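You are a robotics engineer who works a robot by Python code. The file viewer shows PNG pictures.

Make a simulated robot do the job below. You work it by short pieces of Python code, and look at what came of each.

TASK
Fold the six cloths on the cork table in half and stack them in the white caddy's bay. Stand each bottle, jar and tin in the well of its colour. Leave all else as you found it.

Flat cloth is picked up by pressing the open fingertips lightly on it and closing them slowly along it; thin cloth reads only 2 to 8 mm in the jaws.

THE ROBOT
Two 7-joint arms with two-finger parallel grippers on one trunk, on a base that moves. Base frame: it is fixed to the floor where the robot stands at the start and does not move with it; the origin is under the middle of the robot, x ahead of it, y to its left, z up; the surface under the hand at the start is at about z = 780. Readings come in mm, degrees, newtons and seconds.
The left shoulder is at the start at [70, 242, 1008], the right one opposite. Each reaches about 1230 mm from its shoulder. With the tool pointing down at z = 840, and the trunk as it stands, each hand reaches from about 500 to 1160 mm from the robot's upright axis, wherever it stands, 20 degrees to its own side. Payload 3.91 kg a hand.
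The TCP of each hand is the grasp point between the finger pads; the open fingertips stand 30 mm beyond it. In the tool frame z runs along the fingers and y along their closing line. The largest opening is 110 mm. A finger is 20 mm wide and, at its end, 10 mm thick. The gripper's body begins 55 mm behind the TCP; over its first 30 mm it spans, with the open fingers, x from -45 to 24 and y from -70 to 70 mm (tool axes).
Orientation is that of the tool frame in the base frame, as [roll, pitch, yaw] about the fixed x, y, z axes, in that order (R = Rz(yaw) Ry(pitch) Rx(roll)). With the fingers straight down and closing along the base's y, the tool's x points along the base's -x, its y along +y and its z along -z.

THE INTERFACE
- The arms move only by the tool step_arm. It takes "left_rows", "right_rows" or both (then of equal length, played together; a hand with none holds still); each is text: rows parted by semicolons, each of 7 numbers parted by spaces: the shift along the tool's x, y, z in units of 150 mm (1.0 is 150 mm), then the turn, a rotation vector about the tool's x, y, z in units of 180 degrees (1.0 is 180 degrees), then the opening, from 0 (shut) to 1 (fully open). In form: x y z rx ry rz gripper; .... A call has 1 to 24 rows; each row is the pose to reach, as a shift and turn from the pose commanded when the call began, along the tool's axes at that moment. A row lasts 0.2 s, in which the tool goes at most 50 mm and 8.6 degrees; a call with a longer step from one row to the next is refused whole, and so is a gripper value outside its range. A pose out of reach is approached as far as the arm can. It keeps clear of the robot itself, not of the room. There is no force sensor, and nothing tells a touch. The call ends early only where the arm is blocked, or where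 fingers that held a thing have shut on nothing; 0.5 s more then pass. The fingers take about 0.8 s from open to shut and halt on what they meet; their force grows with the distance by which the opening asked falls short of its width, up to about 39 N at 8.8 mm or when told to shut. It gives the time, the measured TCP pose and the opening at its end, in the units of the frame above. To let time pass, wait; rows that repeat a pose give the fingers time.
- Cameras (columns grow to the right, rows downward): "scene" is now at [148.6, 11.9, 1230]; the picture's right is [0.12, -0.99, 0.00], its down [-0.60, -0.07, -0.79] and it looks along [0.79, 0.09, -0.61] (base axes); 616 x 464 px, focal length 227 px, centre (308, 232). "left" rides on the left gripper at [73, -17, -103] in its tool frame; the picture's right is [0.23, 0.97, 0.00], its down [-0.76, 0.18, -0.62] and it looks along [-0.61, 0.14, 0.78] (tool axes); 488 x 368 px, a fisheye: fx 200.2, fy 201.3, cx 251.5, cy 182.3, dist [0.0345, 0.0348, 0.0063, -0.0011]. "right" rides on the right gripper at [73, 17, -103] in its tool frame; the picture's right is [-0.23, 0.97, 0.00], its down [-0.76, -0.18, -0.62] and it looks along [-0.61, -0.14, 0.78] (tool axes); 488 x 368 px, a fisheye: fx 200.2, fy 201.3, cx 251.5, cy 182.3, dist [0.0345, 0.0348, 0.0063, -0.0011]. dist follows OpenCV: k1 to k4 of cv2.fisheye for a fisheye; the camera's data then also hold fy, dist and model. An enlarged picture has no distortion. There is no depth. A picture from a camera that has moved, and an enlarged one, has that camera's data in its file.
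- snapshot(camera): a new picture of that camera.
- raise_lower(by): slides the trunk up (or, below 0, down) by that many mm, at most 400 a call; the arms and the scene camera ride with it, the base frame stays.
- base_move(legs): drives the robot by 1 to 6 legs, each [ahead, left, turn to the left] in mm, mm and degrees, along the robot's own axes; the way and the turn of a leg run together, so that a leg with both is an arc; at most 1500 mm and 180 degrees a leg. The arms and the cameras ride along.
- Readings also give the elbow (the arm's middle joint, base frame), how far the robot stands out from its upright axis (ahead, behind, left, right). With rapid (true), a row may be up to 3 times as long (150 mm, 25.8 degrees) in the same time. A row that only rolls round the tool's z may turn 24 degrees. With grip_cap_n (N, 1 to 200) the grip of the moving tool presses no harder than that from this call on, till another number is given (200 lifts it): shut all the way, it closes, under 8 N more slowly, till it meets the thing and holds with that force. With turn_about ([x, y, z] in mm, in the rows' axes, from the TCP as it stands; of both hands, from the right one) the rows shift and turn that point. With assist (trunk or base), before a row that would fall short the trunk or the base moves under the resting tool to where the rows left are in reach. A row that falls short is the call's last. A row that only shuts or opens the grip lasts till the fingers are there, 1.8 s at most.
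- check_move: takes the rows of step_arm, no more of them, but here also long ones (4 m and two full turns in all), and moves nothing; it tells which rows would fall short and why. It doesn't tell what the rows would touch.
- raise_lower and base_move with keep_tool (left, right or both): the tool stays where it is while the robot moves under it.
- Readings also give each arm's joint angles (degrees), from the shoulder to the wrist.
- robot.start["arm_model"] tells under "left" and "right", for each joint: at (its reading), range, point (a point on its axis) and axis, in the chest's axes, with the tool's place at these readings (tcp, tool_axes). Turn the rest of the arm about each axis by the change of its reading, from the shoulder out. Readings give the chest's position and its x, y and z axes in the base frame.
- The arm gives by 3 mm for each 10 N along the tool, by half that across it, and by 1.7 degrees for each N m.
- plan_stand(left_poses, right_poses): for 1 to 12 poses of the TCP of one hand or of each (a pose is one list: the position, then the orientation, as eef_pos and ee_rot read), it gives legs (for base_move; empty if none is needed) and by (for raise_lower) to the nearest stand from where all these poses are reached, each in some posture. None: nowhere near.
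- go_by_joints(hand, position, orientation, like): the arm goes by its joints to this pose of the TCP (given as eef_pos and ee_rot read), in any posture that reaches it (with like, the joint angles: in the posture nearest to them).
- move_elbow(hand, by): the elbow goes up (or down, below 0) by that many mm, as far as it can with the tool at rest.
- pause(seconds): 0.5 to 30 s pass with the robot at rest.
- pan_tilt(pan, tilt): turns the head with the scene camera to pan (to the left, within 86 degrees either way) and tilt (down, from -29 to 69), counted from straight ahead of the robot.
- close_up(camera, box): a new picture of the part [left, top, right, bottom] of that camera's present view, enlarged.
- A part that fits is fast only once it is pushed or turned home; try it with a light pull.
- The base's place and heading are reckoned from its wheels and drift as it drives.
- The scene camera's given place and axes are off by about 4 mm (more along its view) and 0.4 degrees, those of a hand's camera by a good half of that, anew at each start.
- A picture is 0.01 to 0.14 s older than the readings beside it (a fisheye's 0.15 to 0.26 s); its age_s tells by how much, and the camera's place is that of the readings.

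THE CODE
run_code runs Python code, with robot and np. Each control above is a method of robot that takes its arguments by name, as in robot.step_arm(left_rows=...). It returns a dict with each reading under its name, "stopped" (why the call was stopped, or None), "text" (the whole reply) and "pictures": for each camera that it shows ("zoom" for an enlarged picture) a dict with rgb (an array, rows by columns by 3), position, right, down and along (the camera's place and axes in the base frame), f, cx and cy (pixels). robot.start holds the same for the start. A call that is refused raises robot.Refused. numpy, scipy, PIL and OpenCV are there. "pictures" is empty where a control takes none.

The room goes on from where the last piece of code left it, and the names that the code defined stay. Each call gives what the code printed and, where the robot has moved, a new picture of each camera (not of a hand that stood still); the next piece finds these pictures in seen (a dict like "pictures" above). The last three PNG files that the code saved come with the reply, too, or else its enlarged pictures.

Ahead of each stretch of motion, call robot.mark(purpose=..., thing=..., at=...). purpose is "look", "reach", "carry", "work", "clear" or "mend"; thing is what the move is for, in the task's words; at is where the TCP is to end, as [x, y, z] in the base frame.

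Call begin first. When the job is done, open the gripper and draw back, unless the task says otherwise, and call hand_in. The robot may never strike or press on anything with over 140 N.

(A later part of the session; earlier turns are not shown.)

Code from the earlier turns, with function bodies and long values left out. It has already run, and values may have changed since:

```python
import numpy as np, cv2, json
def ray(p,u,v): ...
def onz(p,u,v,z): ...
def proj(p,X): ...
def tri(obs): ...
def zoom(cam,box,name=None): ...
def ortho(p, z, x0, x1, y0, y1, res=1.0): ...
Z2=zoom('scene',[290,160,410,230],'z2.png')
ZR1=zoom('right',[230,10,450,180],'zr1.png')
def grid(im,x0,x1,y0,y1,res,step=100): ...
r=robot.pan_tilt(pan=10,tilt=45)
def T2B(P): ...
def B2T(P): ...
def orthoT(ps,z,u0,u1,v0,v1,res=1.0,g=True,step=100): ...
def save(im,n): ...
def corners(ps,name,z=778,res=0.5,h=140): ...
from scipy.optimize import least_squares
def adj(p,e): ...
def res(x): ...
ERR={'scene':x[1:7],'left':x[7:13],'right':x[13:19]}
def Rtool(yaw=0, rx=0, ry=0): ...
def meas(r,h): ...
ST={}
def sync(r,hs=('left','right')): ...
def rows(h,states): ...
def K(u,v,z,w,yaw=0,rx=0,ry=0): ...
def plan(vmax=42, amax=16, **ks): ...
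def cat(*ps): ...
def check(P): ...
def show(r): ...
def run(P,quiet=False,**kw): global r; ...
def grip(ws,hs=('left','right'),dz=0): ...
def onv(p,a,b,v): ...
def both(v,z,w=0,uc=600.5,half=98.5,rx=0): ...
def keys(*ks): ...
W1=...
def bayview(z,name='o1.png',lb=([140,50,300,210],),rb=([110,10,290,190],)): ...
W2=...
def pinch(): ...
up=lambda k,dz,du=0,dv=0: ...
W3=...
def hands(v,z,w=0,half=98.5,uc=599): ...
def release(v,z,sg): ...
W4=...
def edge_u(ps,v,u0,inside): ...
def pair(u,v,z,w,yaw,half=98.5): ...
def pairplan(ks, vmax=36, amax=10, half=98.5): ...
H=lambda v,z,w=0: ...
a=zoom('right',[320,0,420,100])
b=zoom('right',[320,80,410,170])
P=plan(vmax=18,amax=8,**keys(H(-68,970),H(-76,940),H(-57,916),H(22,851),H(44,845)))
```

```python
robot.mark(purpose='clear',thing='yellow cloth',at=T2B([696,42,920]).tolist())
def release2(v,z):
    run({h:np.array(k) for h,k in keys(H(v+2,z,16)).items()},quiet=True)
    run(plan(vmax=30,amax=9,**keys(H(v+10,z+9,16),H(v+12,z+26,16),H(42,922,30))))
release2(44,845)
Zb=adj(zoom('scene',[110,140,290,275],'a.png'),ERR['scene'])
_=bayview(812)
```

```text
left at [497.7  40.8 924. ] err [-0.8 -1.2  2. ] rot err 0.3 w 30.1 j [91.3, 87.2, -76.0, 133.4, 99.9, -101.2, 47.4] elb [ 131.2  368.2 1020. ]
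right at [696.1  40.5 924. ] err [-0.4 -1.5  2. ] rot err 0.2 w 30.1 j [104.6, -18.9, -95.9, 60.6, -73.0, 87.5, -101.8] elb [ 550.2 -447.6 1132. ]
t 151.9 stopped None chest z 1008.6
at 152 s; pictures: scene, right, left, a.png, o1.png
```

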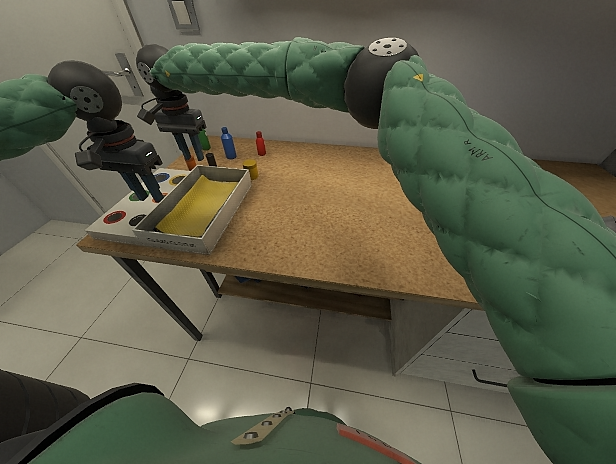

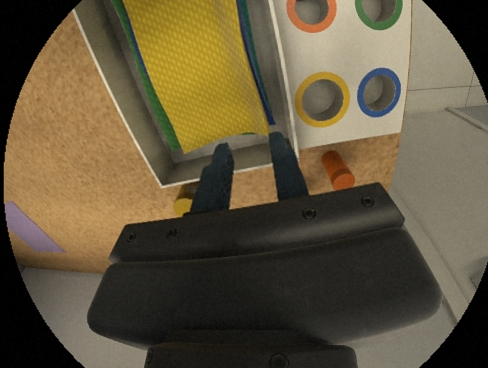

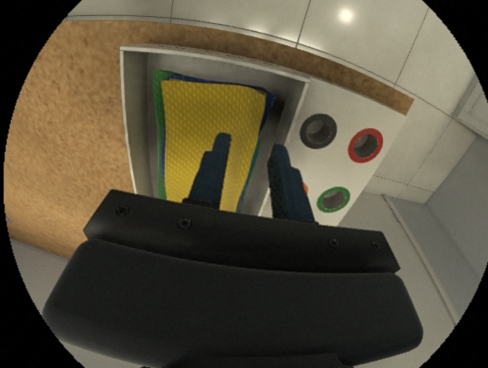

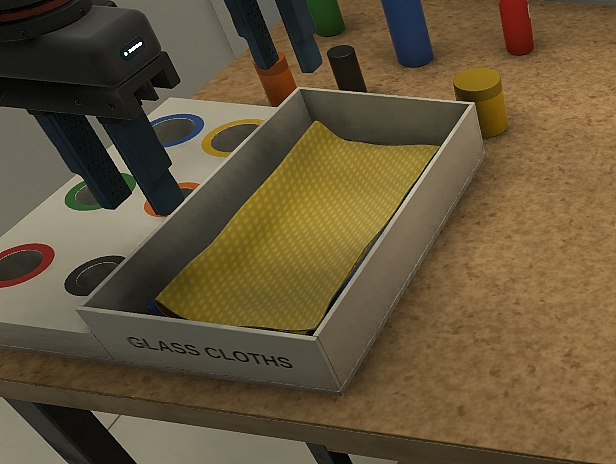

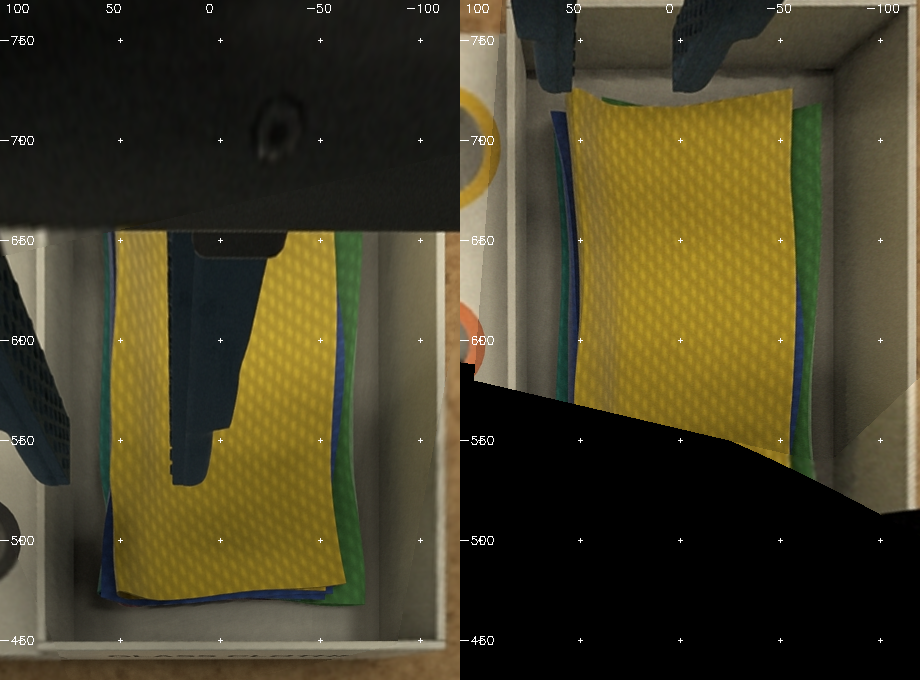

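```python
for uv,v in [((317,121),54),((235,215),52),((156,299),51)]: print(onv(Zb,*uv,v))
l=K(849,-708,807.3,40,-90);g=K(845,-905,807.3,40,-90)
P=plan(vmax=47,amax=14,**keys(pair(630,-150,938,30,-12),pair(730,-450,938,36,-52),pair(830,-750,895,40,-86),(up(l,25),up(g,25)),(l,g)))
t=check(P);print(len(P['left']),t)
if 'every row is in reach' in t:
    robot.mark(purpose='reach',thing='purple cloth',at=T2B(g[:3]).tolist())
    run(P)
    robot.mark(purpose='work',thing='purple cloth',at=T2B(g[:3]).tolist())
    run(pinch())
    zoom('scene',[400,130,560,250],'a.png')
```

```text
[723.4  54.  819.7]
[579.3  52.  818.5]
[476.   51.  821.1]
25 every row is in reach
left at [ 848.  -708.6  811.5] err [-1.  -0.6  4.2] rot err 0.3 w 39.1 j [89.4, -5.7, -88.6, 60.2, 88.1, -90.7, -23.6] elb [ 601.7 -263.6 1004. ]
right at [ 843.9 -906.1  811.6] err [-1.1 -1.1  4.3] rot err 0.2 w 39.1 j [106.8, 57.0, -114.2, 86.8, -80.6, 80.1, -63.1] elb [  377.1 -1092.3  1088. ]
t 158.5 stopped None chest z 1008.4
left at [ 848.1 -709.1  811.6] err [-0.9 -1.1  2.8] rot err 0.3 w 2.2 j [89.3, -5.8, -88.5, 60.0, 88.1, -90.8, -24.0] elb [ 601.8 -264.6 1004. ]
right at [ 844.  -905.9  811.6] err [-1.  -0.9  2.8] rot err 0.3 w 2.2 j [106.8, 57.0, -114.2, 87.0, -81.0, 80.1, -63.0] elb [  376.1 -1092.4  1088. ]
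t 161.9 stopped None chest z 1008.0
at 162 s; pictures: scene, right, left, a.png
```

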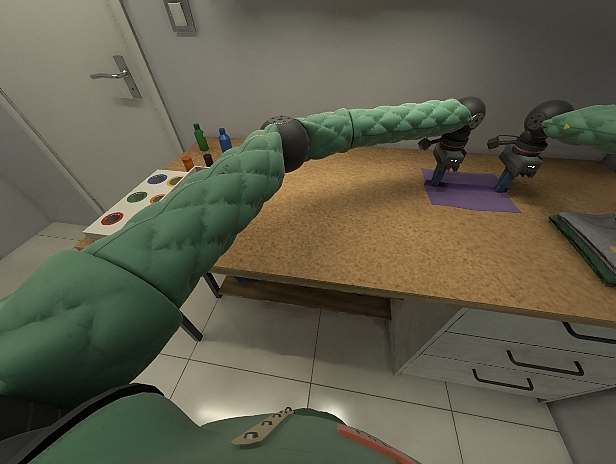

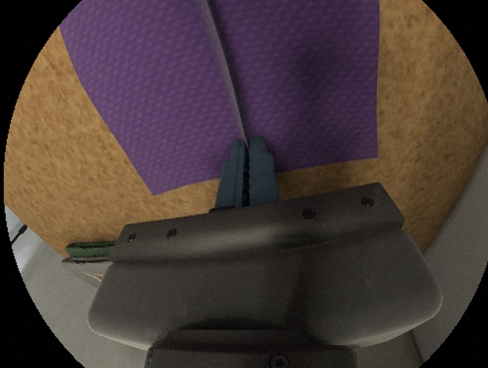

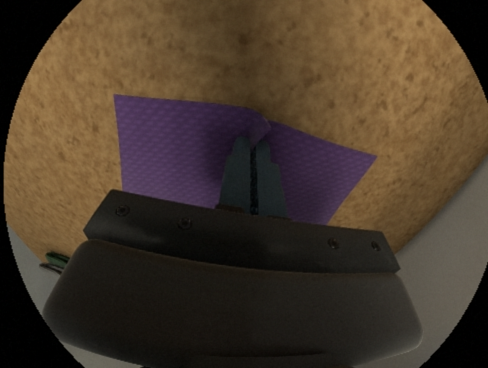

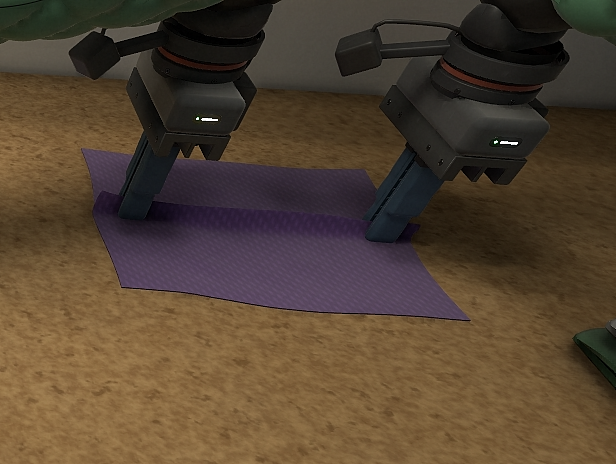

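```python
P=pairplan([(845,-803,900,-90),(810,-745,985,-82),(680,-400,997,-35),(602,-170,997,-4),(597,-52,990,0)],vmax=46,half=99.3)
t=check(P);print(len(P['left']),t)
if 'every row is in reach' in t:
    robot.mark(purpose='carry',thing='purple cloth (folded in half)',at=T2B([696,-52,990]).tolist())
    run(P)
    Zb=adj(zoom('scene',[125,110,305,245],'a.png'),ERR['scene']);a=zoom('left',[200,60,300,160]);b=zoom('right',[170,0,310,160]);save(np.hstack([a['rgb'],b['rgb']]),'b.png');Zl=adj(a,ERR['left'])
```

```text
27 every row is in reach
left at [497.2 -51.9 991.3] err [-0.5  0.1  1.3] rot err 0.2 w 2.2 j [100.8, 76.4, -76.5, 134.8, 108.6, -105.2, 61.5] elb [ 228.3  346.1 1048. ]
right at [695.5 -51.7 991.5] err [-0.8  0.3  1.5] rot err 0.3 w 2.2 j [109.9, -8.3, -94.6, 72.9, -69.3, 88.7, -99.8] elb [ 565.2 -543.5 1186. ]
t 168.3 stopped None chest z 1008.2
at 169 s; pictures: scene, right, left, a.png, b.png
```

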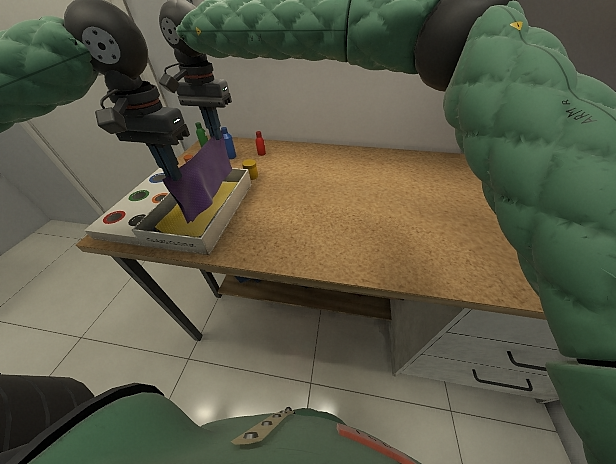

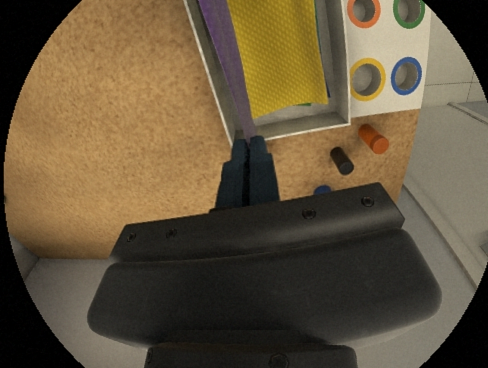

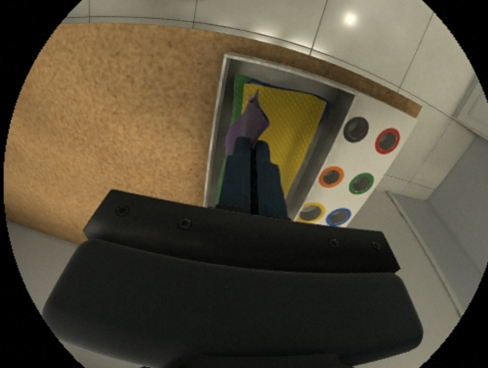

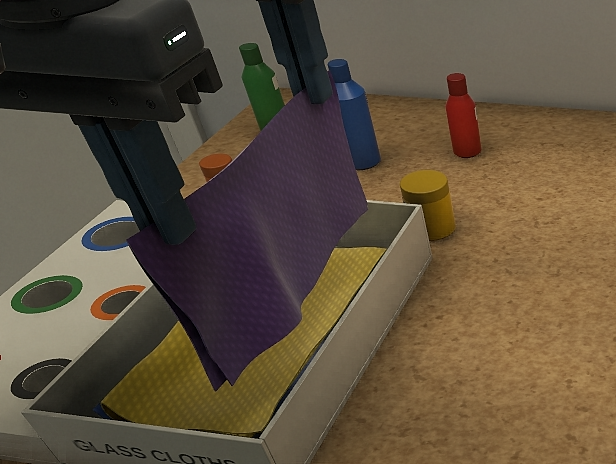

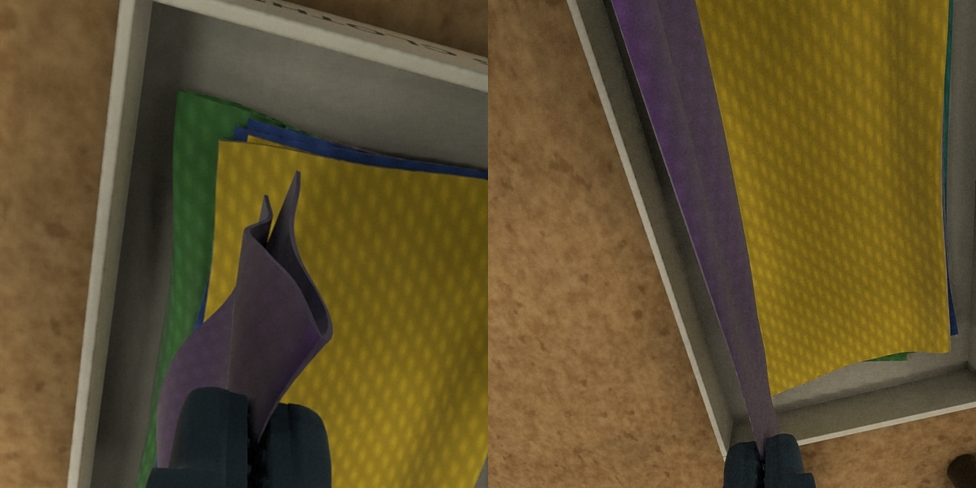

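```python
H=lambda v,z,w=0:hands(v,z,w,half=99.3,uc=597)
robot.mark(purpose='carry',thing='purple cloth',at=T2B([696,40,851]).tolist())
P=plan(vmax=18,amax=8,**keys(H(-56,968),H(-74,953),H(-74,941),H(-56,919),H(20,857),H(40,851)))
print(P['left'][:,1:3].round().tolist())
run(P)
zoom('scene',[110,140,290,275],'a.png')
_=bayview(812,lb=([110,70,310,210],),rb=([70,10,310,210],))
zoom('left',[105,75,195,165],'b.png')
```

```text
[[-52.0, 983.0], [-56.0, 968.0], [-70.0, 959.0], [-74.0, 944.0], [-67.0, 929.0], [-55.0, 918.0], [-43.0, 906.0], [-31.0, 894.0], [-19.0, 882.0], [-6.0, 872.0], [9.0, 863.0], [24.0, 856.0], [35.0, 852.0], [40.0, 851.0]]
left at [497.3  40.7 852. ] err [-0.4  0.7  1. ] rot err 0.1 w 2.2 j [87.3, 88.6, -81.7, 134.7, 93.3, -94.2, 46.6] elb [ 121.   369.1 1012. ]
right at [695.8  40.3 852.6] err [-0.5  0.3  1.6] rot err 0.3 w 2.2 j [101.3, -19.0, -99.9, 62.0, -74.3, 83.0, -100.9] elb [ 557.2 -446.8 1101. ]
t 172.2 stopped None chest z 1008.2
at 174 s; pictures: scene, right, left, a.png, o1.png, b.png
```

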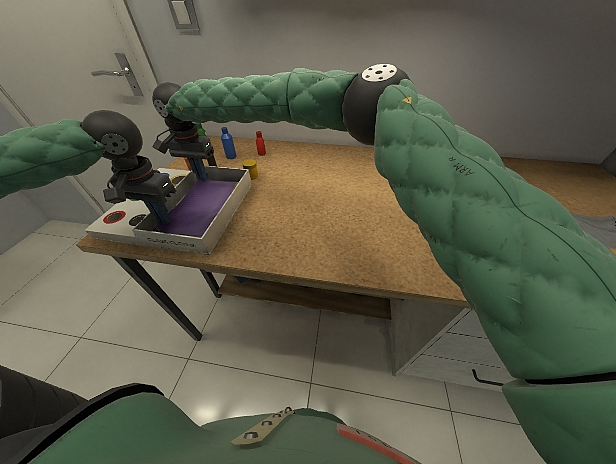

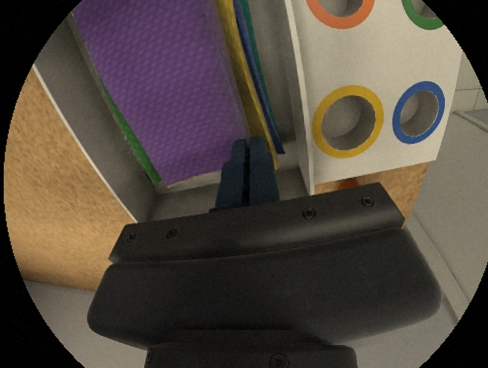

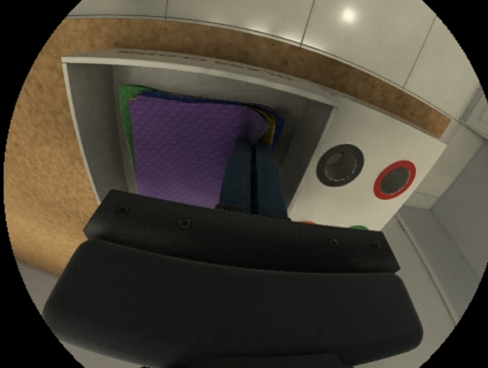

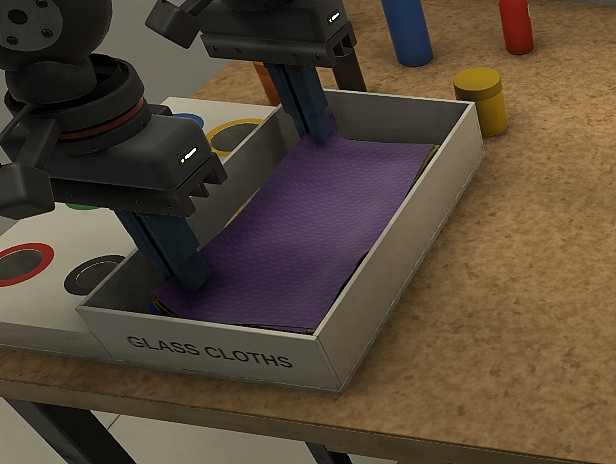

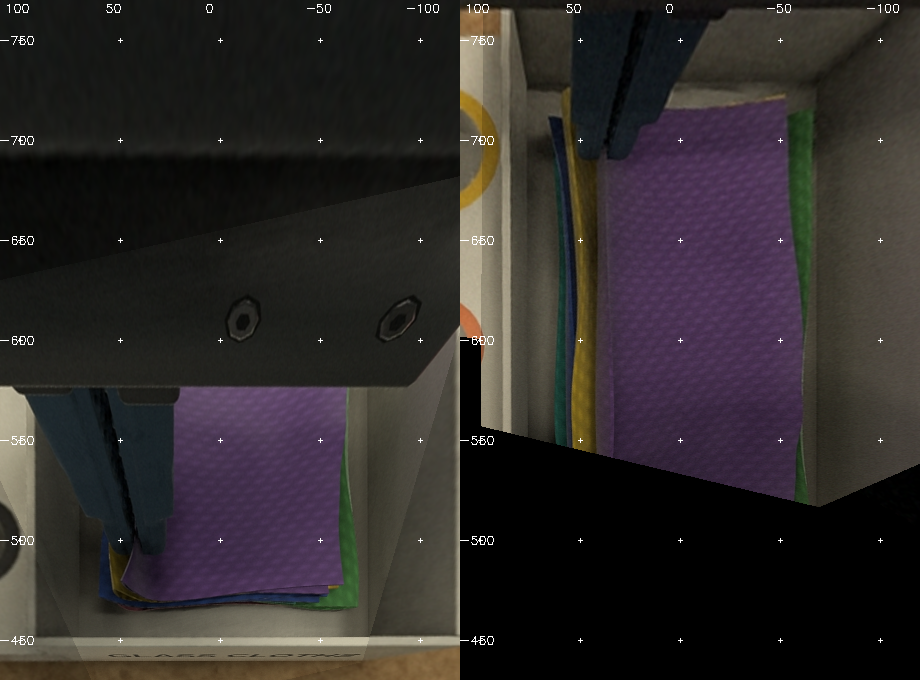

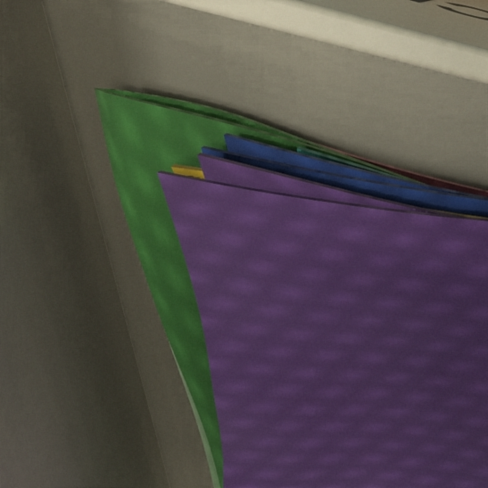

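```python
robot.mark(purpose='clear',thing='purple cloth',at=T2B([696,42,925]).tolist())
run({h:np.array(k) for h,k in keys(H(43,851,16)).items()},quiet=True)
run(plan(vmax=30,amax=9,**keys(H(52,859,16),H(55,876,16),H(42,930,40))))
Zb=adj(zoom('scene',[110,140,290,275],'a.png'),ERR['scene'])
_=bayview(816)
W5={'right':[seen['right']]+[zoom('right',b) for b in ([280,55,410,135],[275,0,410,55],[290,135,370,205])],'left':[seen['left']]+[zoom('left',b) for b in ([290,100,395,180],[290,170,360,230])]}
```

```text
left at [497.2  40.5 931.6] err [-0.5 -1.5  1.6] rot err 0.2 w 39.8 j [91.2, 87.2, -74.8, 133.2, 100.8, -101.6, 47.5] elb [ 132.3  367.3 1020. ]
right at [696.1  40.4 931.4] err [-0.2 -1.6  1.4] rot err 0.2 w 40.0 j [105.5, -18.8, -96.1, 60.6, -72.2, 87.2, -101.8] elb [ 549.3 -448.7 1139. ]
t 176.6 stopped None chest z 1008.2
at 177 s; pictures: scene, right, left, a.png, o1.png
```

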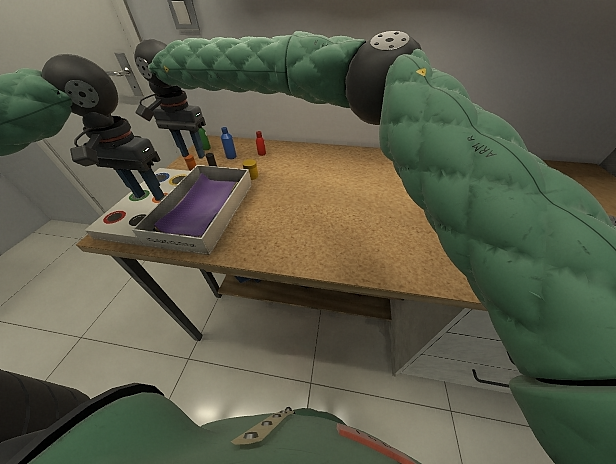

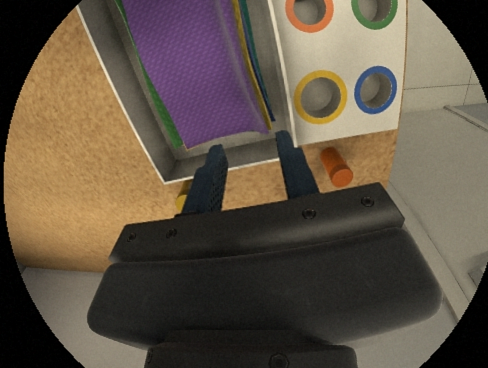

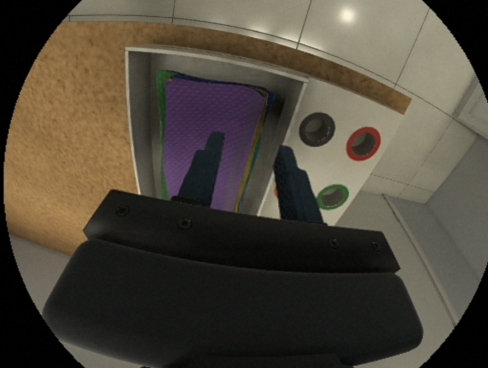

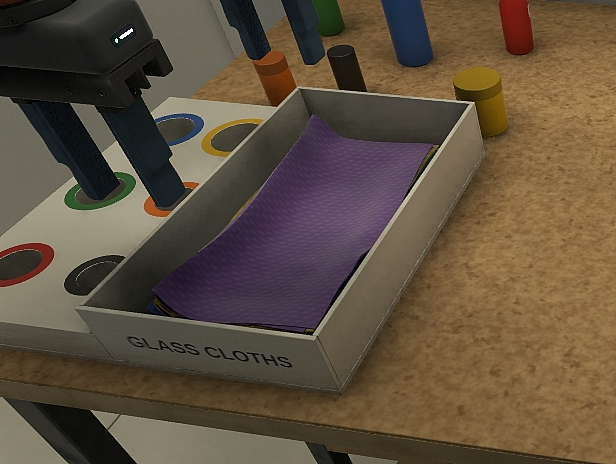

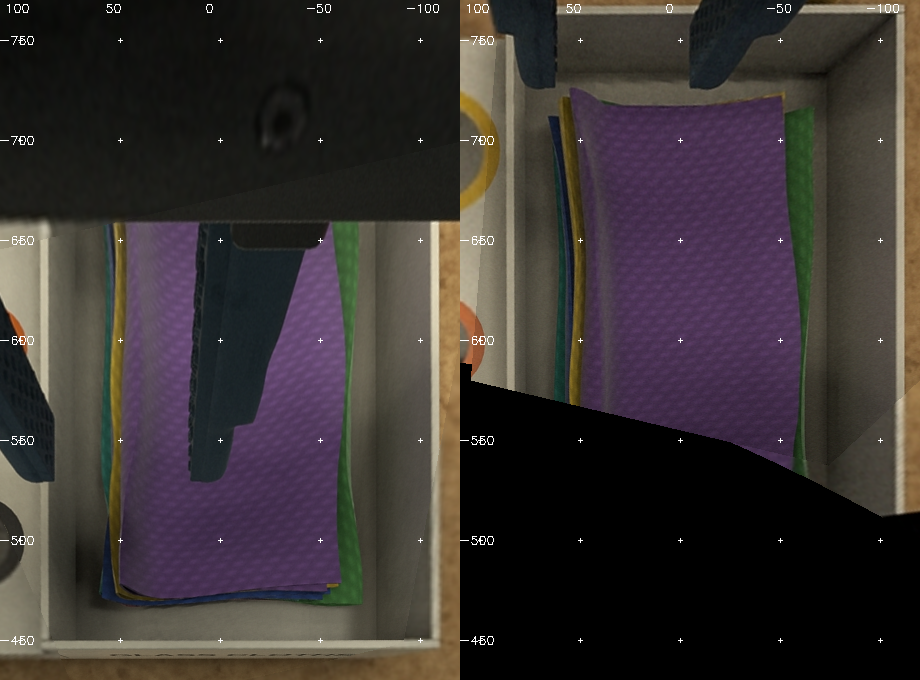

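```python
from scipy.ndimage import map_coordinates, gaussian_filter1d
WL={'blue':(691,190,29),'yellow':(693,119,31),'green':(594,190,27),'orange':(595,119,24),'red':(496,190,26),'black':(496,119,23)}
ims=[]
for W in (W2,W3,W5):
    for c in ('left','right'):
        ims.append(orthoT([adj(p,ERR[c]) for p in W[c]],816.5,440,770,70,240,0.8,step=50))
save(np.hstack(ims),'o1.png')
```

```text
at 177 s; pictures: o1.png
```

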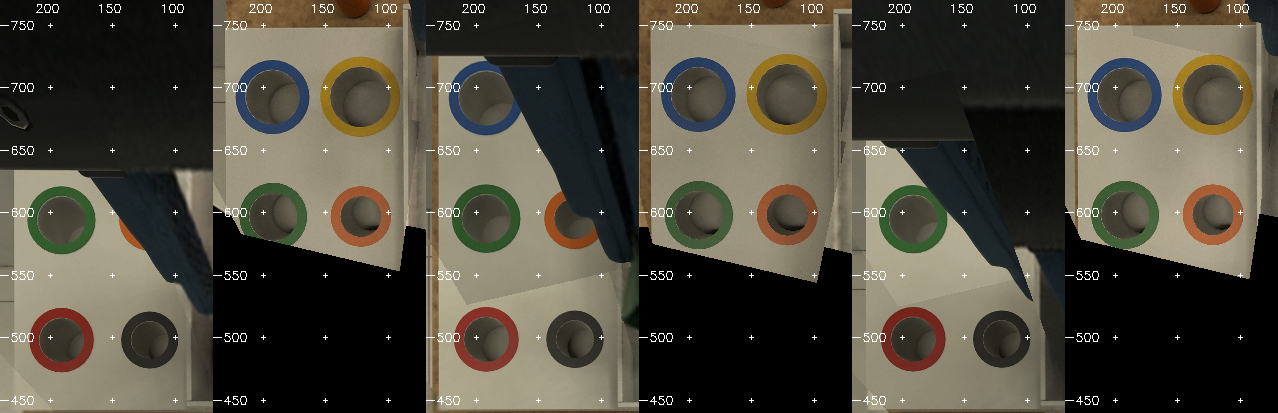

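```python
def sample(p,P):
    uv=proj(p,T2B(P));h,w=p['rgb'].shape[:2]
    ok=(uv[:,0]>1)&(uv[:,0]<w-2)&(uv[:,1]>1)&(uv[:,1]<h-2)
    c=np.stack([map_coordinates(p['rgb'][...,k].astype(float),[uv[:,1]-.5,uv[:,0]-.5],order=1,mode='nearest') for k in range(3)],1)
    return c,ok,uv
def fitcirc(P,r=None):
    c=P.mean(0);x0=[*c,np.linalg.norm(P-c,axis=1).mean()]
    f=lambda x:np.linalg.norm(P-x[:2],axis=1)-x[2]
    s_=least_squares(f,x0,loss='cauchy',f_scale=0.2);return s_.x,f(s_.x)
def ring(p,u,v,z,R,dr=4.5):
    pts=[];rr=np.arange(R-dr,R+dr,0.1)
    for a in np.radians(np.arange(0,360,5)):
        P=np.stack([u+rr*np.cos(a),v+rr*np.sin(a),np.full(len(rr),z)],1)
        c,ok,_=sample(p,P)
        if not ok.all(): continue
        g=np.linalg.norm(gaussian_filter1d(c,4,axis=0,order=1),axis=1);k=g.argmax()
        if 4<k<len(rr)-5 and g[k]>1.0: pts.append(P[k,:2])
    if len(pts)<30: return None
    pts=np.array(pts);x,e=fitcirc(pts);inl=abs(e)<0.45
    if inl.sum()<40: return None
    return x,pts[inl]
WL={'blue':(692,192,29.3),'yellow':(693,121.5,31.8),'green':(595.5,191.5,27.2),'orange':(596,121.5,24.3),'red':(498,191,26),'black':(498.5,120.5,23)}
OBS=[]
for wi,W in (('1',W1),('2',W2),('3',W3),('5',W5)):
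    for c in ('left','right'):
        for n,(u,v,R) in WL.items():
            for p in W[c][1:]:
                q=adj(p,ERR[c]);o=ring(q,u,v,816.5,R)
                if o is not None:
                    uv=proj(q,T2B(np.c_[o[1],np.full(len(o[1]),816.5)]))
                    OBS.append((n,c,wi,p,uv));print(n,c,wi,o[0].round(2).tolist(),len(uv),B2T(p['position']));break
```

```text
red left 1 [497.0, 189.41, 25.47] 72 [425.5  20.9 931.7]
black left 1 [497.0, 119.6, 22.54] 66 [425.5  20.9 931.7]
blue right 1 [691.91, 189.09, 28.99] 72 [623.4  55.5 931.2]
yellow right 1 [692.11, 120.15, 31.46] 69 [623.4  55.5 931.2]
orange right 1 [598.29, 119.67, 23.67] 51 [623.4  55.5 931.2]
green left 2 [594.19, 191.25, 27.21] 72 [ 426.    20.3 1009. ]
red left 2 [498.26, 191.14, 25.73] 72 [ 426.    20.3 1009. ]
black left 2 [498.37, 120.62, 22.79] 72 [ 426.    20.3 1009. ]
blue right 2 [692.71, 192.81, 29.57] 72 [ 622.8   55.6 1008.6]
yellow right 2 [692.98, 122.54, 32.04] 71 [ 622.8   55.6 1008.6]
green right 2 [597.03, 192.25, 27.07] 46 [ 622.8   55.6 1008.6]
orange right 2 [597.19, 122.09, 24.19] 72 [ 622.8   55.6 1008.6]
blue left 3 [691.9, 192.36, 29.74] 48 [ 428.    35.5 1094.4]
green left 3 [595.5, 192.25, 27.34] 72 [ 428.    35.5 1094.4]
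orange left 3 [595.55, 121.34, 24.38] 42 [ 428.    35.5 1094.4]
red left 3 [498.93, 192.17, 25.89] 72 [ 428.    35.5 1094.4]
black left 3 [499.01, 121.21, 22.92] 72 [ 428.    35.5 1094.4]
blue right 3 [694.66, 192.9, 29.78] 72 [ 624.1   70.7 1093.6]
yellow right 3 [694.88, 122.09, 32.25] 72 [ 624.1   70.7 1093.6]
green right 3 [598.26, 192.51, 27.29] 62 [ 624.1   70.7 1093.6]
orange right 3 [598.45, 121.79, 24.37] 72 [ 624.1   70.7 1093.6]
green left 5 [595.08, 191.4, 27.28] 58 [ 424.7   22.6 1034.2]
red left 5 [499.0, 191.38, 25.8] 72 [ 424.7   22.6 1034.2]
black left 5 [499.1, 120.61, 22.86] 72 [ 424.7   22.6 1034.2]
blue right 5 [694.39, 192.76, 29.63] 72 [ 623.4   57.2 1034. ]
yellow right 5 [694.61, 122.26, 32.11] 65 [ 623.4   57.2 1034. ]
green right 5 [598.41, 192.31, 27.15] 56 [ 623.4   57.2 1034. ]
orange right 5 [598.58, 121.94, 24.25] 72 [ 623.4   57.2 1034. ]
at 177 s; pictures: none, as the robot has not moved
```

```python
names=list(WL);grp=sorted({(c,w) for _,c,w,_,_ in OBS})
def rays(p,uv):
    return ((uv[:,:1]-p['cx'])/p['f'])*p['right']+((uv[:,1:]-p['cy'])/p['f'])*p['down']+p['along']
def res2(x):
    z=x[0];E={'left':x[1:7],'right':x[7:13]};Wp=x[13:31].reshape(6,3);D=x[31:].reshape(-1,3);o=[(z-817)/2]
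    for c in E: o+=list((E[c][:3])/np.array([1.5,1.5,2.4]))+list(E[c][3:]/0.16)
    o+=list(D.ravel()/0.6)
    for n,c,w,p,uv in OBS:
        q=adj(p,E[c]);d=B2T(rays(q,uv[::3]));O=B2T(q['position'])+D[grp.index((c,w))]
        X=O+d*((z-O[2])/d[:,2:]);a=Wp[names.index(n)]
        o+=list((np.linalg.norm(X[:,:2]-a[:2],axis=1)-a[2])/0.25)
    return np.array(o)
x0=np.r_[816.5,ERR['left'],ERR['right'],np.array([WL[n] for n in names]).ravel(),np.zeros(3*len(grp))]
so=least_squares(res2,x0);x=so.x;sd=np.sqrt(np.diag(np.linalg.inv(so.jac.T@so.jac)))
print(so.cost,len(so.fun),'z',x[0],sd[0]);print(np.round(x[1:13].reshape(2,6),2).tolist(),np.round(sd[1:13],2).tolist());print(dict(zip(names,x[13:31].reshape(6,3).round(1).tolist())),sd[13:16]);print(dict(zip(grp,x[31:].reshape(-1,3).round(1).tolist())))
ZW=x[0];E2={'left':x[1:7],'right':x[7:13]};WELL=dict(zip(names,x[13:31].reshape(6,3)))
for n,c,w,p,uv in OBS:
    if w in '25':
        o=ring(adj(p,E2[c]),*WELL[n][:2],ZW,WELL[n][2]-8,dr=3.5)
        if o is not None: print(n,c,w,'hole',o[0].round(2).tolist())
```

```text
26.461407437330838 659 z 814.0712280530788 1.277364498111339
[[0.46, -0.49, 1.17, -0.01, -0.03, -0.01], [-0.37, 1.7, -4.22, 0.22, 0.08, 0.05]] [1.13, 1.08, 1.52, 0.07, 0.09, 0.1, 1.12, 1.12, 1.45, 0.08, 0.09, 0.11]
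{'blue': [694.3, 194.5, 30.2], 'yellow': [694.4, 122.7, 32.7], 'green': [596.5, 194.2, 27.7], 'orange': [596.7, 122.4, 24.7], 'red': [498.7, 194.1, 26.2], 'black': [498.9, 122.2, 23.2]} [1.4 1.3 0.1]
{('left', '1'): [0.6, -0.3, -0.1], ('left', '2'): [0.1, -0.1, 0.1], ('left', '3'): [-0.2, 0.3, -0.1], ('left', '5'): [-0.5, 0.1, 0.0], ('right', '1'): [-0.0, 0.5, 0.8], ('right', '2'): [0.9, -0.7, -0.0], ('right', '3'): [-0.2, 0.3, -0.3], ('right', '5'): [-0.5, -0.3, -0.1]}
green left 2 hole [596.53, 194.41, 19.89]
red left 2 hole [498.55, 193.77, 18.01]
black left 2 hole [498.96, 122.43, 15.48]
blue right 2 hole [693.53, 195.22, 22.38]
yellow right 2 hole [693.48, 123.23, 24.55]
green right 2 hole [595.76, 195.0, 19.87]
orange right 2 hole [595.91, 122.96, 16.68]
green left 5 hole [597.11, 194.12, 19.93]
red left 5 hole [499.16, 193.57, 18.03]
black left 5 hole [499.59, 122.14, 15.5]
blue right 5 hole [694.97, 194.85, 22.4]
yellow right 5 hole [694.89, 122.83, 24.55]
green right 5 hole [597.22, 194.65, 19.84]
orange right 5 hole [597.28, 122.67, 16.7]
at 177 s; pictures: none, as the robot has not moved
```

```python
SC=adj(zoom('scene',[195,120,275,185],'a.png'),ERR['scene'])
save(np.hstack([W3['right'][3]['rgb'],W3['right'][4]['rgb']]),'b.png')
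save(np.hstack([W4['left'][1]['rgb'],W4['right'][1]['rgb']]),'c.png')
```

```text
at 177 s; pictures: a.png, b.png, c.png
```

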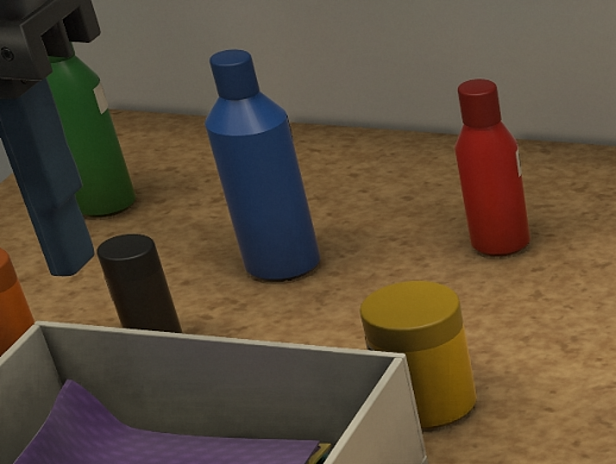

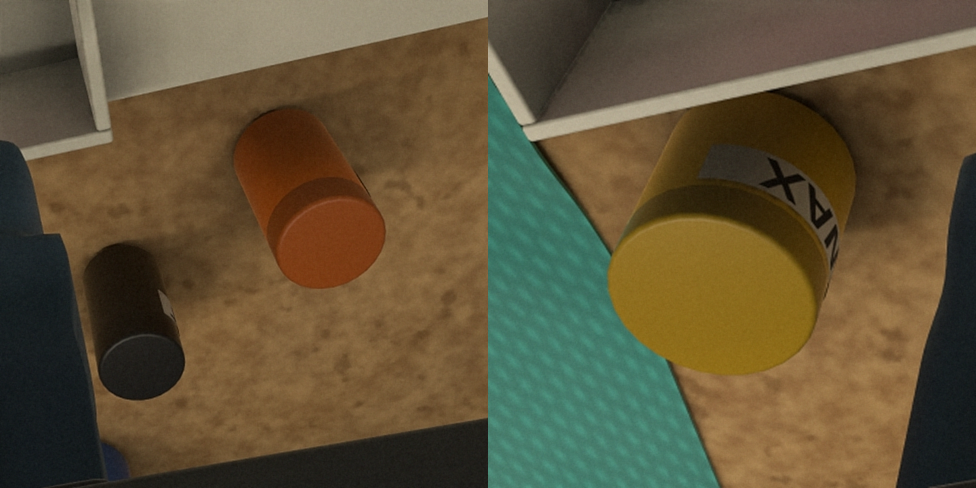

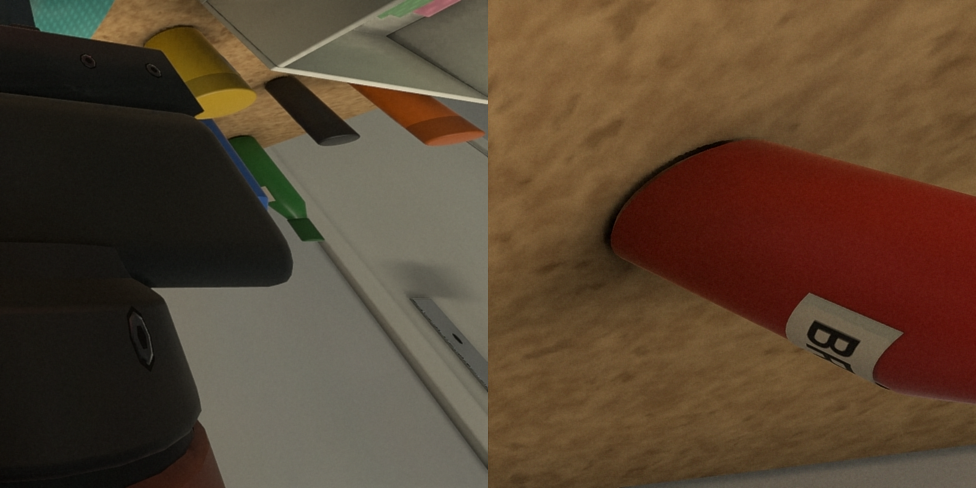

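```python
Ra=adj(W3['right'][3],E2['right']);Rb=adj(W3['right'][4],E2['right']);Lc=adj(W4['left'][1],E2['left'])
def T(obs):
    X,e=tri(obs);return B2T(X).round(1),[float(a) for a in e]
print('yellow',T([(SC,411,305),(Rb,226,293),(Lc,226,102)]))
print('black',T([(SC,126,247),(Ra,141,367),(Lc,339,140)]))
print('orange',T([(Ra,330,242),(Lc,455,138)]))
Z2a=adj(Z2,ERR['scene']);ZR1a=adj(ZR1,E2['right'])
print('blue',T([(SC,230,59),(Z2a,319,137),(ZR1a,174,403)]),T([(Z2a,319,137),(ZR1a,174,403)]))
print('red',T([(SC,477,88),(Z2a,479,159),(ZR1a,72,435)]),T([(Z2a,479,159),(ZR1a,72,435)]))
print('green',T([(Lc,312,238),(Z2a,145,105),(ZR1a,266,425)]),T([(Z2a,145,105),(ZR1a,266,425)]))
print('orange0',T([(Z2a,159,281),(ZR1a,285,240)]),'black0',T([(Z2a,253,272),(ZR1a,201,297)]),'yellow0',T([(Z2a,504,326),(ZR1a,52,282)]))
def side(p,uv,c):
    d=B2T(ray(p,*uv))[:2];d/=np.linalg.norm(d);o=B2T(p['position'])[:2];w=np.array(c)-o;return round(float(d[0]*w[1]-d[1]*w[0]),1)
for n,p,a,b,c in [('yellow',SC,(361,316),(462,295),(804,-81)),('black',SC,(97,252),(154,243),(836,80)),('blue',SC,(226,199),(303,180),(930,50)),('red',SC,(463,200),(524,190),(974,-63)),('orange',Ra,(254,214),(349,160),(800,139)),('black',Ra,(92,327),(174,306),(836,80)),('green',Z2a,(120,190),(166,190),(981,184))]:
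    print(n,side(p,a,c),side(p,b,c))
```

```text
yellow (array([798.5, -78.9, 835.3]), [2.8, 1.7, 2.6])
black (array([833.4,  80.9, 834.3]), [1.5, 0.7, 1.2])
orange (array([796.1, 139.4, 840.9]), [0.3, 0.3])
blue (array([926.4,  48.5, 891.8]), [1.5, 1.0, 1.7]) (array([927.1,  47.8, 891.8]), [1.2, 1.2])
red (array([971. , -64.8, 867.6]), [2.0, 0.3, 1.8]) (array([972.6, -65.7, 867. ]), [0.7, 0.7])
green (array([976.8, 181. , 882.9]), [0.5, 1.2, 1.4]) (array([977.4, 181.1, 882.6]), [1.3, 1.3])
orange0 (array([796.8, 135.6, 840.7]), [0.3, 0.3]) black0 (array([833.1,  78. , 833.9]), [0.6, 0.6]) yellow0 (array([801.4, -82.5, 834.4]), [0.6, 0.6])
yellow -25.3 22.9
black -15.3 12.0
blue -22.2 19.7
red -18.3 16.0
orange 14.0 -18.2
black 11.6 -17.1
green -16.6 19.9
at 177 s; pictures: none, as the robot has not moved
```

```python
OBJ={'black':(833.3,80,834.2,14),'orange':(796.4,138,840.8,15.5),'yellow':(799.5,-80.5,835,23.3),'red':(971.5,-65,867.5,16.8),'green':(977,181,882.7,18.4),'blue':(926.6,48.2,891.8,21)}
P=plan(vmax=44,amax=14,left=[K(520,46,936,42,-6),K(700,68,935,46,-55),K(820,80,910,48,-86),K(833.8,81.3,885,48,-90)],
       right=[K(692,-150,950,60),K(660,-450,965,100),K(642,-600,968,110),K(640,-620,968,110)])
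t=check(P);print(len(P['left']),t,np.linalg.norm(P['left'][:,:3]-P['right'][:,:3],axis=1))
if 'every row is in reach' in t:
    robot.mark(purpose='reach',thing='black tin',at=T2B([833.3,80,849]).tolist())
    run(P)
    Zl=zoom('left',[190,70,320,200],'a.png')
```

```text
19 every row is in reach [198.9 201.4 210.1 225.8 247.9 274.7 302.6 333.4 368.4 405.5 444.5 486.5 532.5 578.8 624.6 668.9 703.3 723.7 732.3]
left at [833.3  79.3 887.1] err [-0.5 -2.   2.1] rot err 0.3 w 48.8 j [90.7, 60.2, -82.8, 88.1, 90.0, -97.5, -62.1] elb [ 369.8  278.7 1018. ]
right at [ 638.7 -622.   969.3] err [-1.3 -2.   1.3] rot err 0.2 w 107.5 j [113.1, 52.8, -99.1, 120.1, -73.9, 90.9, -113.8] elb [  393.1 -1065.3  1144. ]
t 180.9 stopped None chest z 1008.7
at 181 s; pictures: scene, right, left, a.png
```

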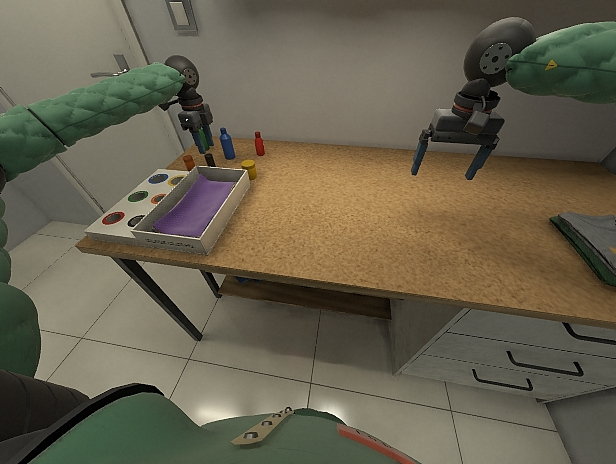

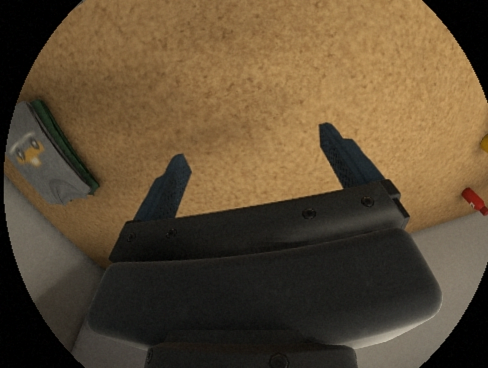

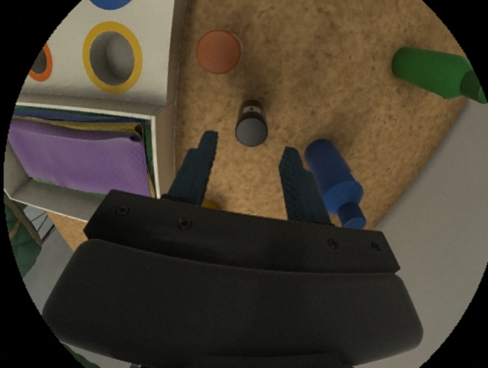

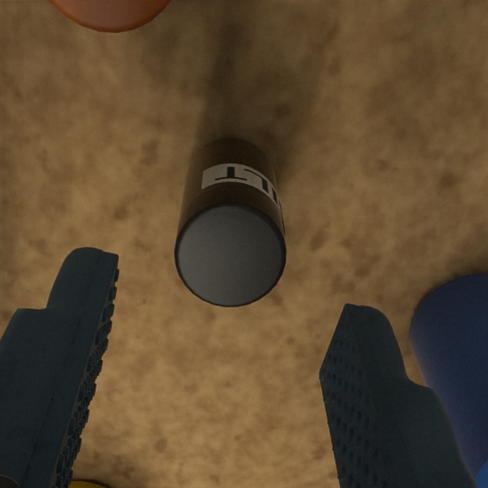

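```python
def addrings(tag,c,pics,ns):
    for n in ns:
        for p in pics:
            q=adj(p,E2[c]);o=ring(q,*WELL[n][:2],ZW,WELL[n][2])
            if o is not None:
                uv=proj(q,T2B(np.c_[o[1],np.full(len(o[1]),ZW)]));OBS.append((n,c,tag,p,uv));print(n,tag,o[0].round(2).tolist(),len(uv));break
def refit():
    global grp,ZW,E2,WELL
    grp=sorted({(c,w) for _,c,w,_,_ in OBS})
    x0=np.r_[ZW,E2['left'],E2['right'],np.array([WELL[n] for n in names]).ravel(),np.zeros(3*len(grp))]
    so=least_squares(res2,x0);x=so.x;sd=np.sqrt(np.diag(np.linalg.inv(so.jac.T@so.jac)))
    ZW=x[0];E2={'left':x[1:7],'right':x[7:13]};WELL=dict(zip(names,x[13:31].reshape(6,3)))
    print('cost',round(so.cost,1),'z %.1f +-%.1f'%(x[0],sd[0]),np.round(x[1:13].reshape(2,6),2).tolist(),np.round(sd[1:7],2).tolist());print({k:v.round(1).tolist() for k,v in WELL.items()},sd[13:16]);print(dict(zip(grp,x[31:].reshape(-1,3).round(1).tolist())))
pa=zoom('left',[70,10,160,100]);pb=zoom('left',[10,30,70,100]);po=zoom('left',[180,15,260,95]);pg=zoom('left',[380,30,488,120]);pbl=zoom('left',[290,130,390,235])
addrings('6','left',[pa,pb],['yellow','orange']);refit()
def circ3(u,v,z,R,a): return np.stack([u+R*np.cos(a),v+R*np.sin(a),np.full(len(a),z)],1)
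def outline(p,u,v,R,z0,z1,parts):
    # 3D silhouette points and their outward directions
    O=B2T(p['position']);w=O[:2]-[u,v];D=np.linalg.norm(w);a0=np.arctan2(w[1],w[0]);da=np.arccos(min(R/D,1))
    P=[];N=[];L=[]
    if 's' in parts:
        for sg in (1,-1):
            a=a0+sg*da
            for z in np.linspace(z0+3,z1-3,16): P.append([u+R*np.cos(a),v+R*np.sin(a),z]);N.append([np.cos(a),np.sin(a),0]);L.append('s')
    if 't' in parts:
        for a in np.linspace(a0+da,a0+2*np.pi-da,28): P.append([u+R*np.cos(a),v+R*np.sin(a),z1]);N.append([np.cos(a),np.sin(a),0]);L.append('t')
    if 'b' in parts:
        for a in np.linspace(a0-da,a0+da,20): P.append([u+R*np.cos(a),v+R*np.sin(a),z0]);N.append([np.cos(a),np.sin(a),0]);L.append('b')
    return np.array(P),np.array(N),np.array(L)
def cylfit(p,x,free,parts='stb',w=3.0,name=None,gmin=0.5):
    x=np.array(x,float) # u v R z0 z1
    for it,ww in enumerate((w,w*0.6,1.2)):
        P,N,L=outline(p,*x,parts);t=np.arange(-ww,ww,0.08);E=[];I=[]
        for i in range(len(P)):
            c,ok,uv=sample(p,P[i]+t[:,None]*N[i])
            if not ok.all(): continue
            g=np.linalg.norm(gaussian_filter1d(c,3,axis=0,order=1),axis=1);k=g.argmax()
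            if 1<k<len(t)-2 and g[k]>gmin: E.append(uv[k]);I.append(i)
        E=np.array(E);I=np.array(I)
        def f(y):
            z=x.copy();z[free]=y;P,N,_=outline(p,*z,parts);a=proj(p,T2B(P[I]));b=proj(p,T2B(P[I]+N[I]))-a
            tg=np.where((L[I]=='s')[:,None],np.array([0,0,1.]),np.cross([0,0,1.],N[I]));tv=proj(p,T2B(P[I]+0.2*tg))-a
            nn=np.c_[tv[:,1],-tv[:,0]];nn/=np.linalg.norm(nn,axis=1,keepdims=True)
            return ((E-a)*nn).sum(1)/(b*nn).sum(1)
        so=least_squares(f,x[free],loss='cauchy',f_scale=0.2);x[free]=so.x
    e=f(so.x);print('  fit',x.round(2).tolist(),{k:(int((abs(e[L[I]==k])<0.4).sum()),int((L==k).sum()),round(float(np.median(e[L[I]==k])),2)) for k in parts if (L[I]==k).any()})
    im=cv2.resize(p['rgb'],None,fx=1,fy=1).copy();im=np.clip(im.astype(float)*1.4,0,255).astype(np.uint8)
    for a in proj(p,T2B(outline(p,*x,parts)[0])): cv2.circle(im,(int(a[0]),int(a[1])),1,(0,255,255),-1)
    if name: save(im,name)
    return x,im
x,i1=cylfit(adj(Zl,E2['left']),[833.3,80,14,777.5,834],[0,1,2,4])
x2,i2=cylfit(adj(Ra,np.zeros(6)),[833.3,80,14,777.5,834],[0,1,2,4])
x3,i3=cylfit(adj(po,E2['left']),[796.4,138,15.5,777.5,840.5],[0,1,2],'t')
save(np.hstack([i1,i2,i3]),'a.png')
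```

```text
yellow 6 [694.49, 124.01, 32.79] 72
orange 6 [596.23, 123.94, 24.82] 61
cost 29.4 z 813.9 +-1.2 [[0.42, -0.11, 2.0, -0.04, 0.04, -0.02], [0.11, 2.0, -3.88, 0.2, 0.08, 0.07]] [0.75, 0.86, 1.19, 0.06, 0.08, 0.09]
{'blue': [695.0, 194.9, 30.2], 'yellow': [695.1, 123.1, 32.7], 'green': [597.2, 194.7, 27.7], 'orange': [597.4, 122.9, 24.7], 'red': [499.4, 194.4, 26.2], 'black': [499.6, 122.5, 23.2]} [0.7 0.9 0.1]
{('left', '1'): [0.6, -0.2, -0.1], ('left', '2'): [0.1, -0.1, 0.1], ('left', '3'): [-0.2, 0.2, -0.0], ('left', '5'): [-0.5, 0.1, 0.1], ('left', '6'): [-0.0, -0.1, -0.2], ('right', '1'): [0.0, 0.6, 0.8], ('right', '2'): [0.9, -0.6, -0.0], ('right', '3'): [-0.2, 0.3, -0.2], ('right', '5'): [-0.5, -0.3, -0.1]}
  fit [833.9, 80.8, 14.11, 777.5, 831.3] {'s': (20, 32, -0.0), 't': (28, 28, -0.0), 'b': (16, 20, -0.01)}
  fit [837.57, 80.61, 15.63, 777.5, 828.02] {'s': (23, 32, -0.05), 't': (20, 28, -0.02), 'b': (9, 20, -0.01)}
  fit [796.92, 140.1, 15.31, 777.5, 840.5] {'t': (21, 28, -0.02)}
at 181 s; pictures: a.png
```

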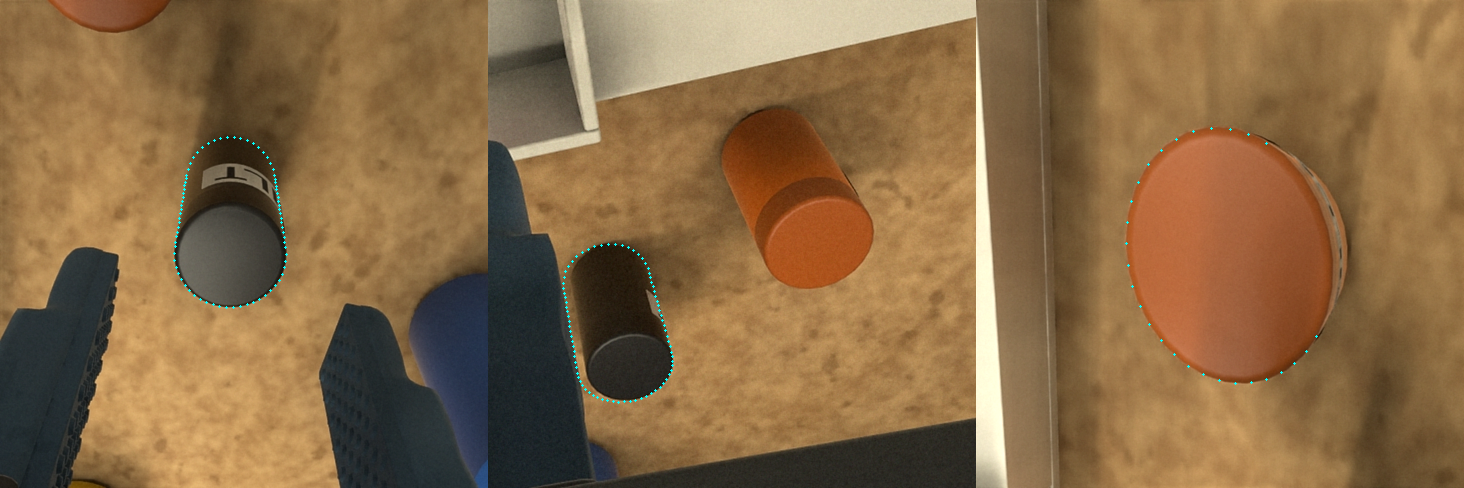

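```python
def Lpos(): return B2T(r['left_eef_pos'])
def Lerr(): return Lpos()-ST['left'][:3]
def LK(u,v,z,w,e=None):
    e=Lerr() if e is None else e
    return K(u-e[0],v-e[1],z-e[2],w,-90)
EF=np.array([-0.5,-1.7,1.7])
def Lgrip(w,**kw): return run(grip([w],('left',)),**kw)
run(plan(vmax=20,amax=9,left=[LK(833.9,80.8,847,44,EF)]),quiet=True);print(Lpos())
Lgrip(0,grip_cap_n=15)
Zl=zoom('left',[190,70,320,200])
x,i1=cylfit(adj(Zl,E2['left']),[833.9,80.8,14.1,777.5,831.3],[0,1,2,4],name='a.png');print(x[:2]-Lpos()[:2])
```

```text
[833.4  81.2 847.6]
left at [834.3  80.5 847.4] err [-0.1 -2.   2.1] rot err 0.2 w 27.1 j [87.8, 60.4, -83.0, 88.3, 88.5, -94.7, -62.2] elb [ 368.6  280.5 1003. ]
right at [ 638.8 -621.8  969.4] err [-1.2 -1.8  1.4] rot err 0.2 w 107.5 j [113.1, 52.7, -99.1, 120.1, -73.9, 90.9, -113.8] elb [  393.1 -1065.3  1144. ]
t 183.6 stopped None chest z 1008.7
code64:19: RuntimeWarning: invalid value encountered in arccos
  O=B2T(p['position']);w=O[:2]-[u,v];D=np.linalg.norm(w);a0=np.arctan2(w[1],w[0]);da=np.arccos(min(R/D,1))
  fit [834.73, 80.6, 14.22, 777.5, 831.3] {'s': (17, 32, 0.05), 't': (25, 28, -0.01), 'b': (19, 20, -0.03)}
[0.5 0.1]
at 184 s; pictures: scene, left, a.png
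```

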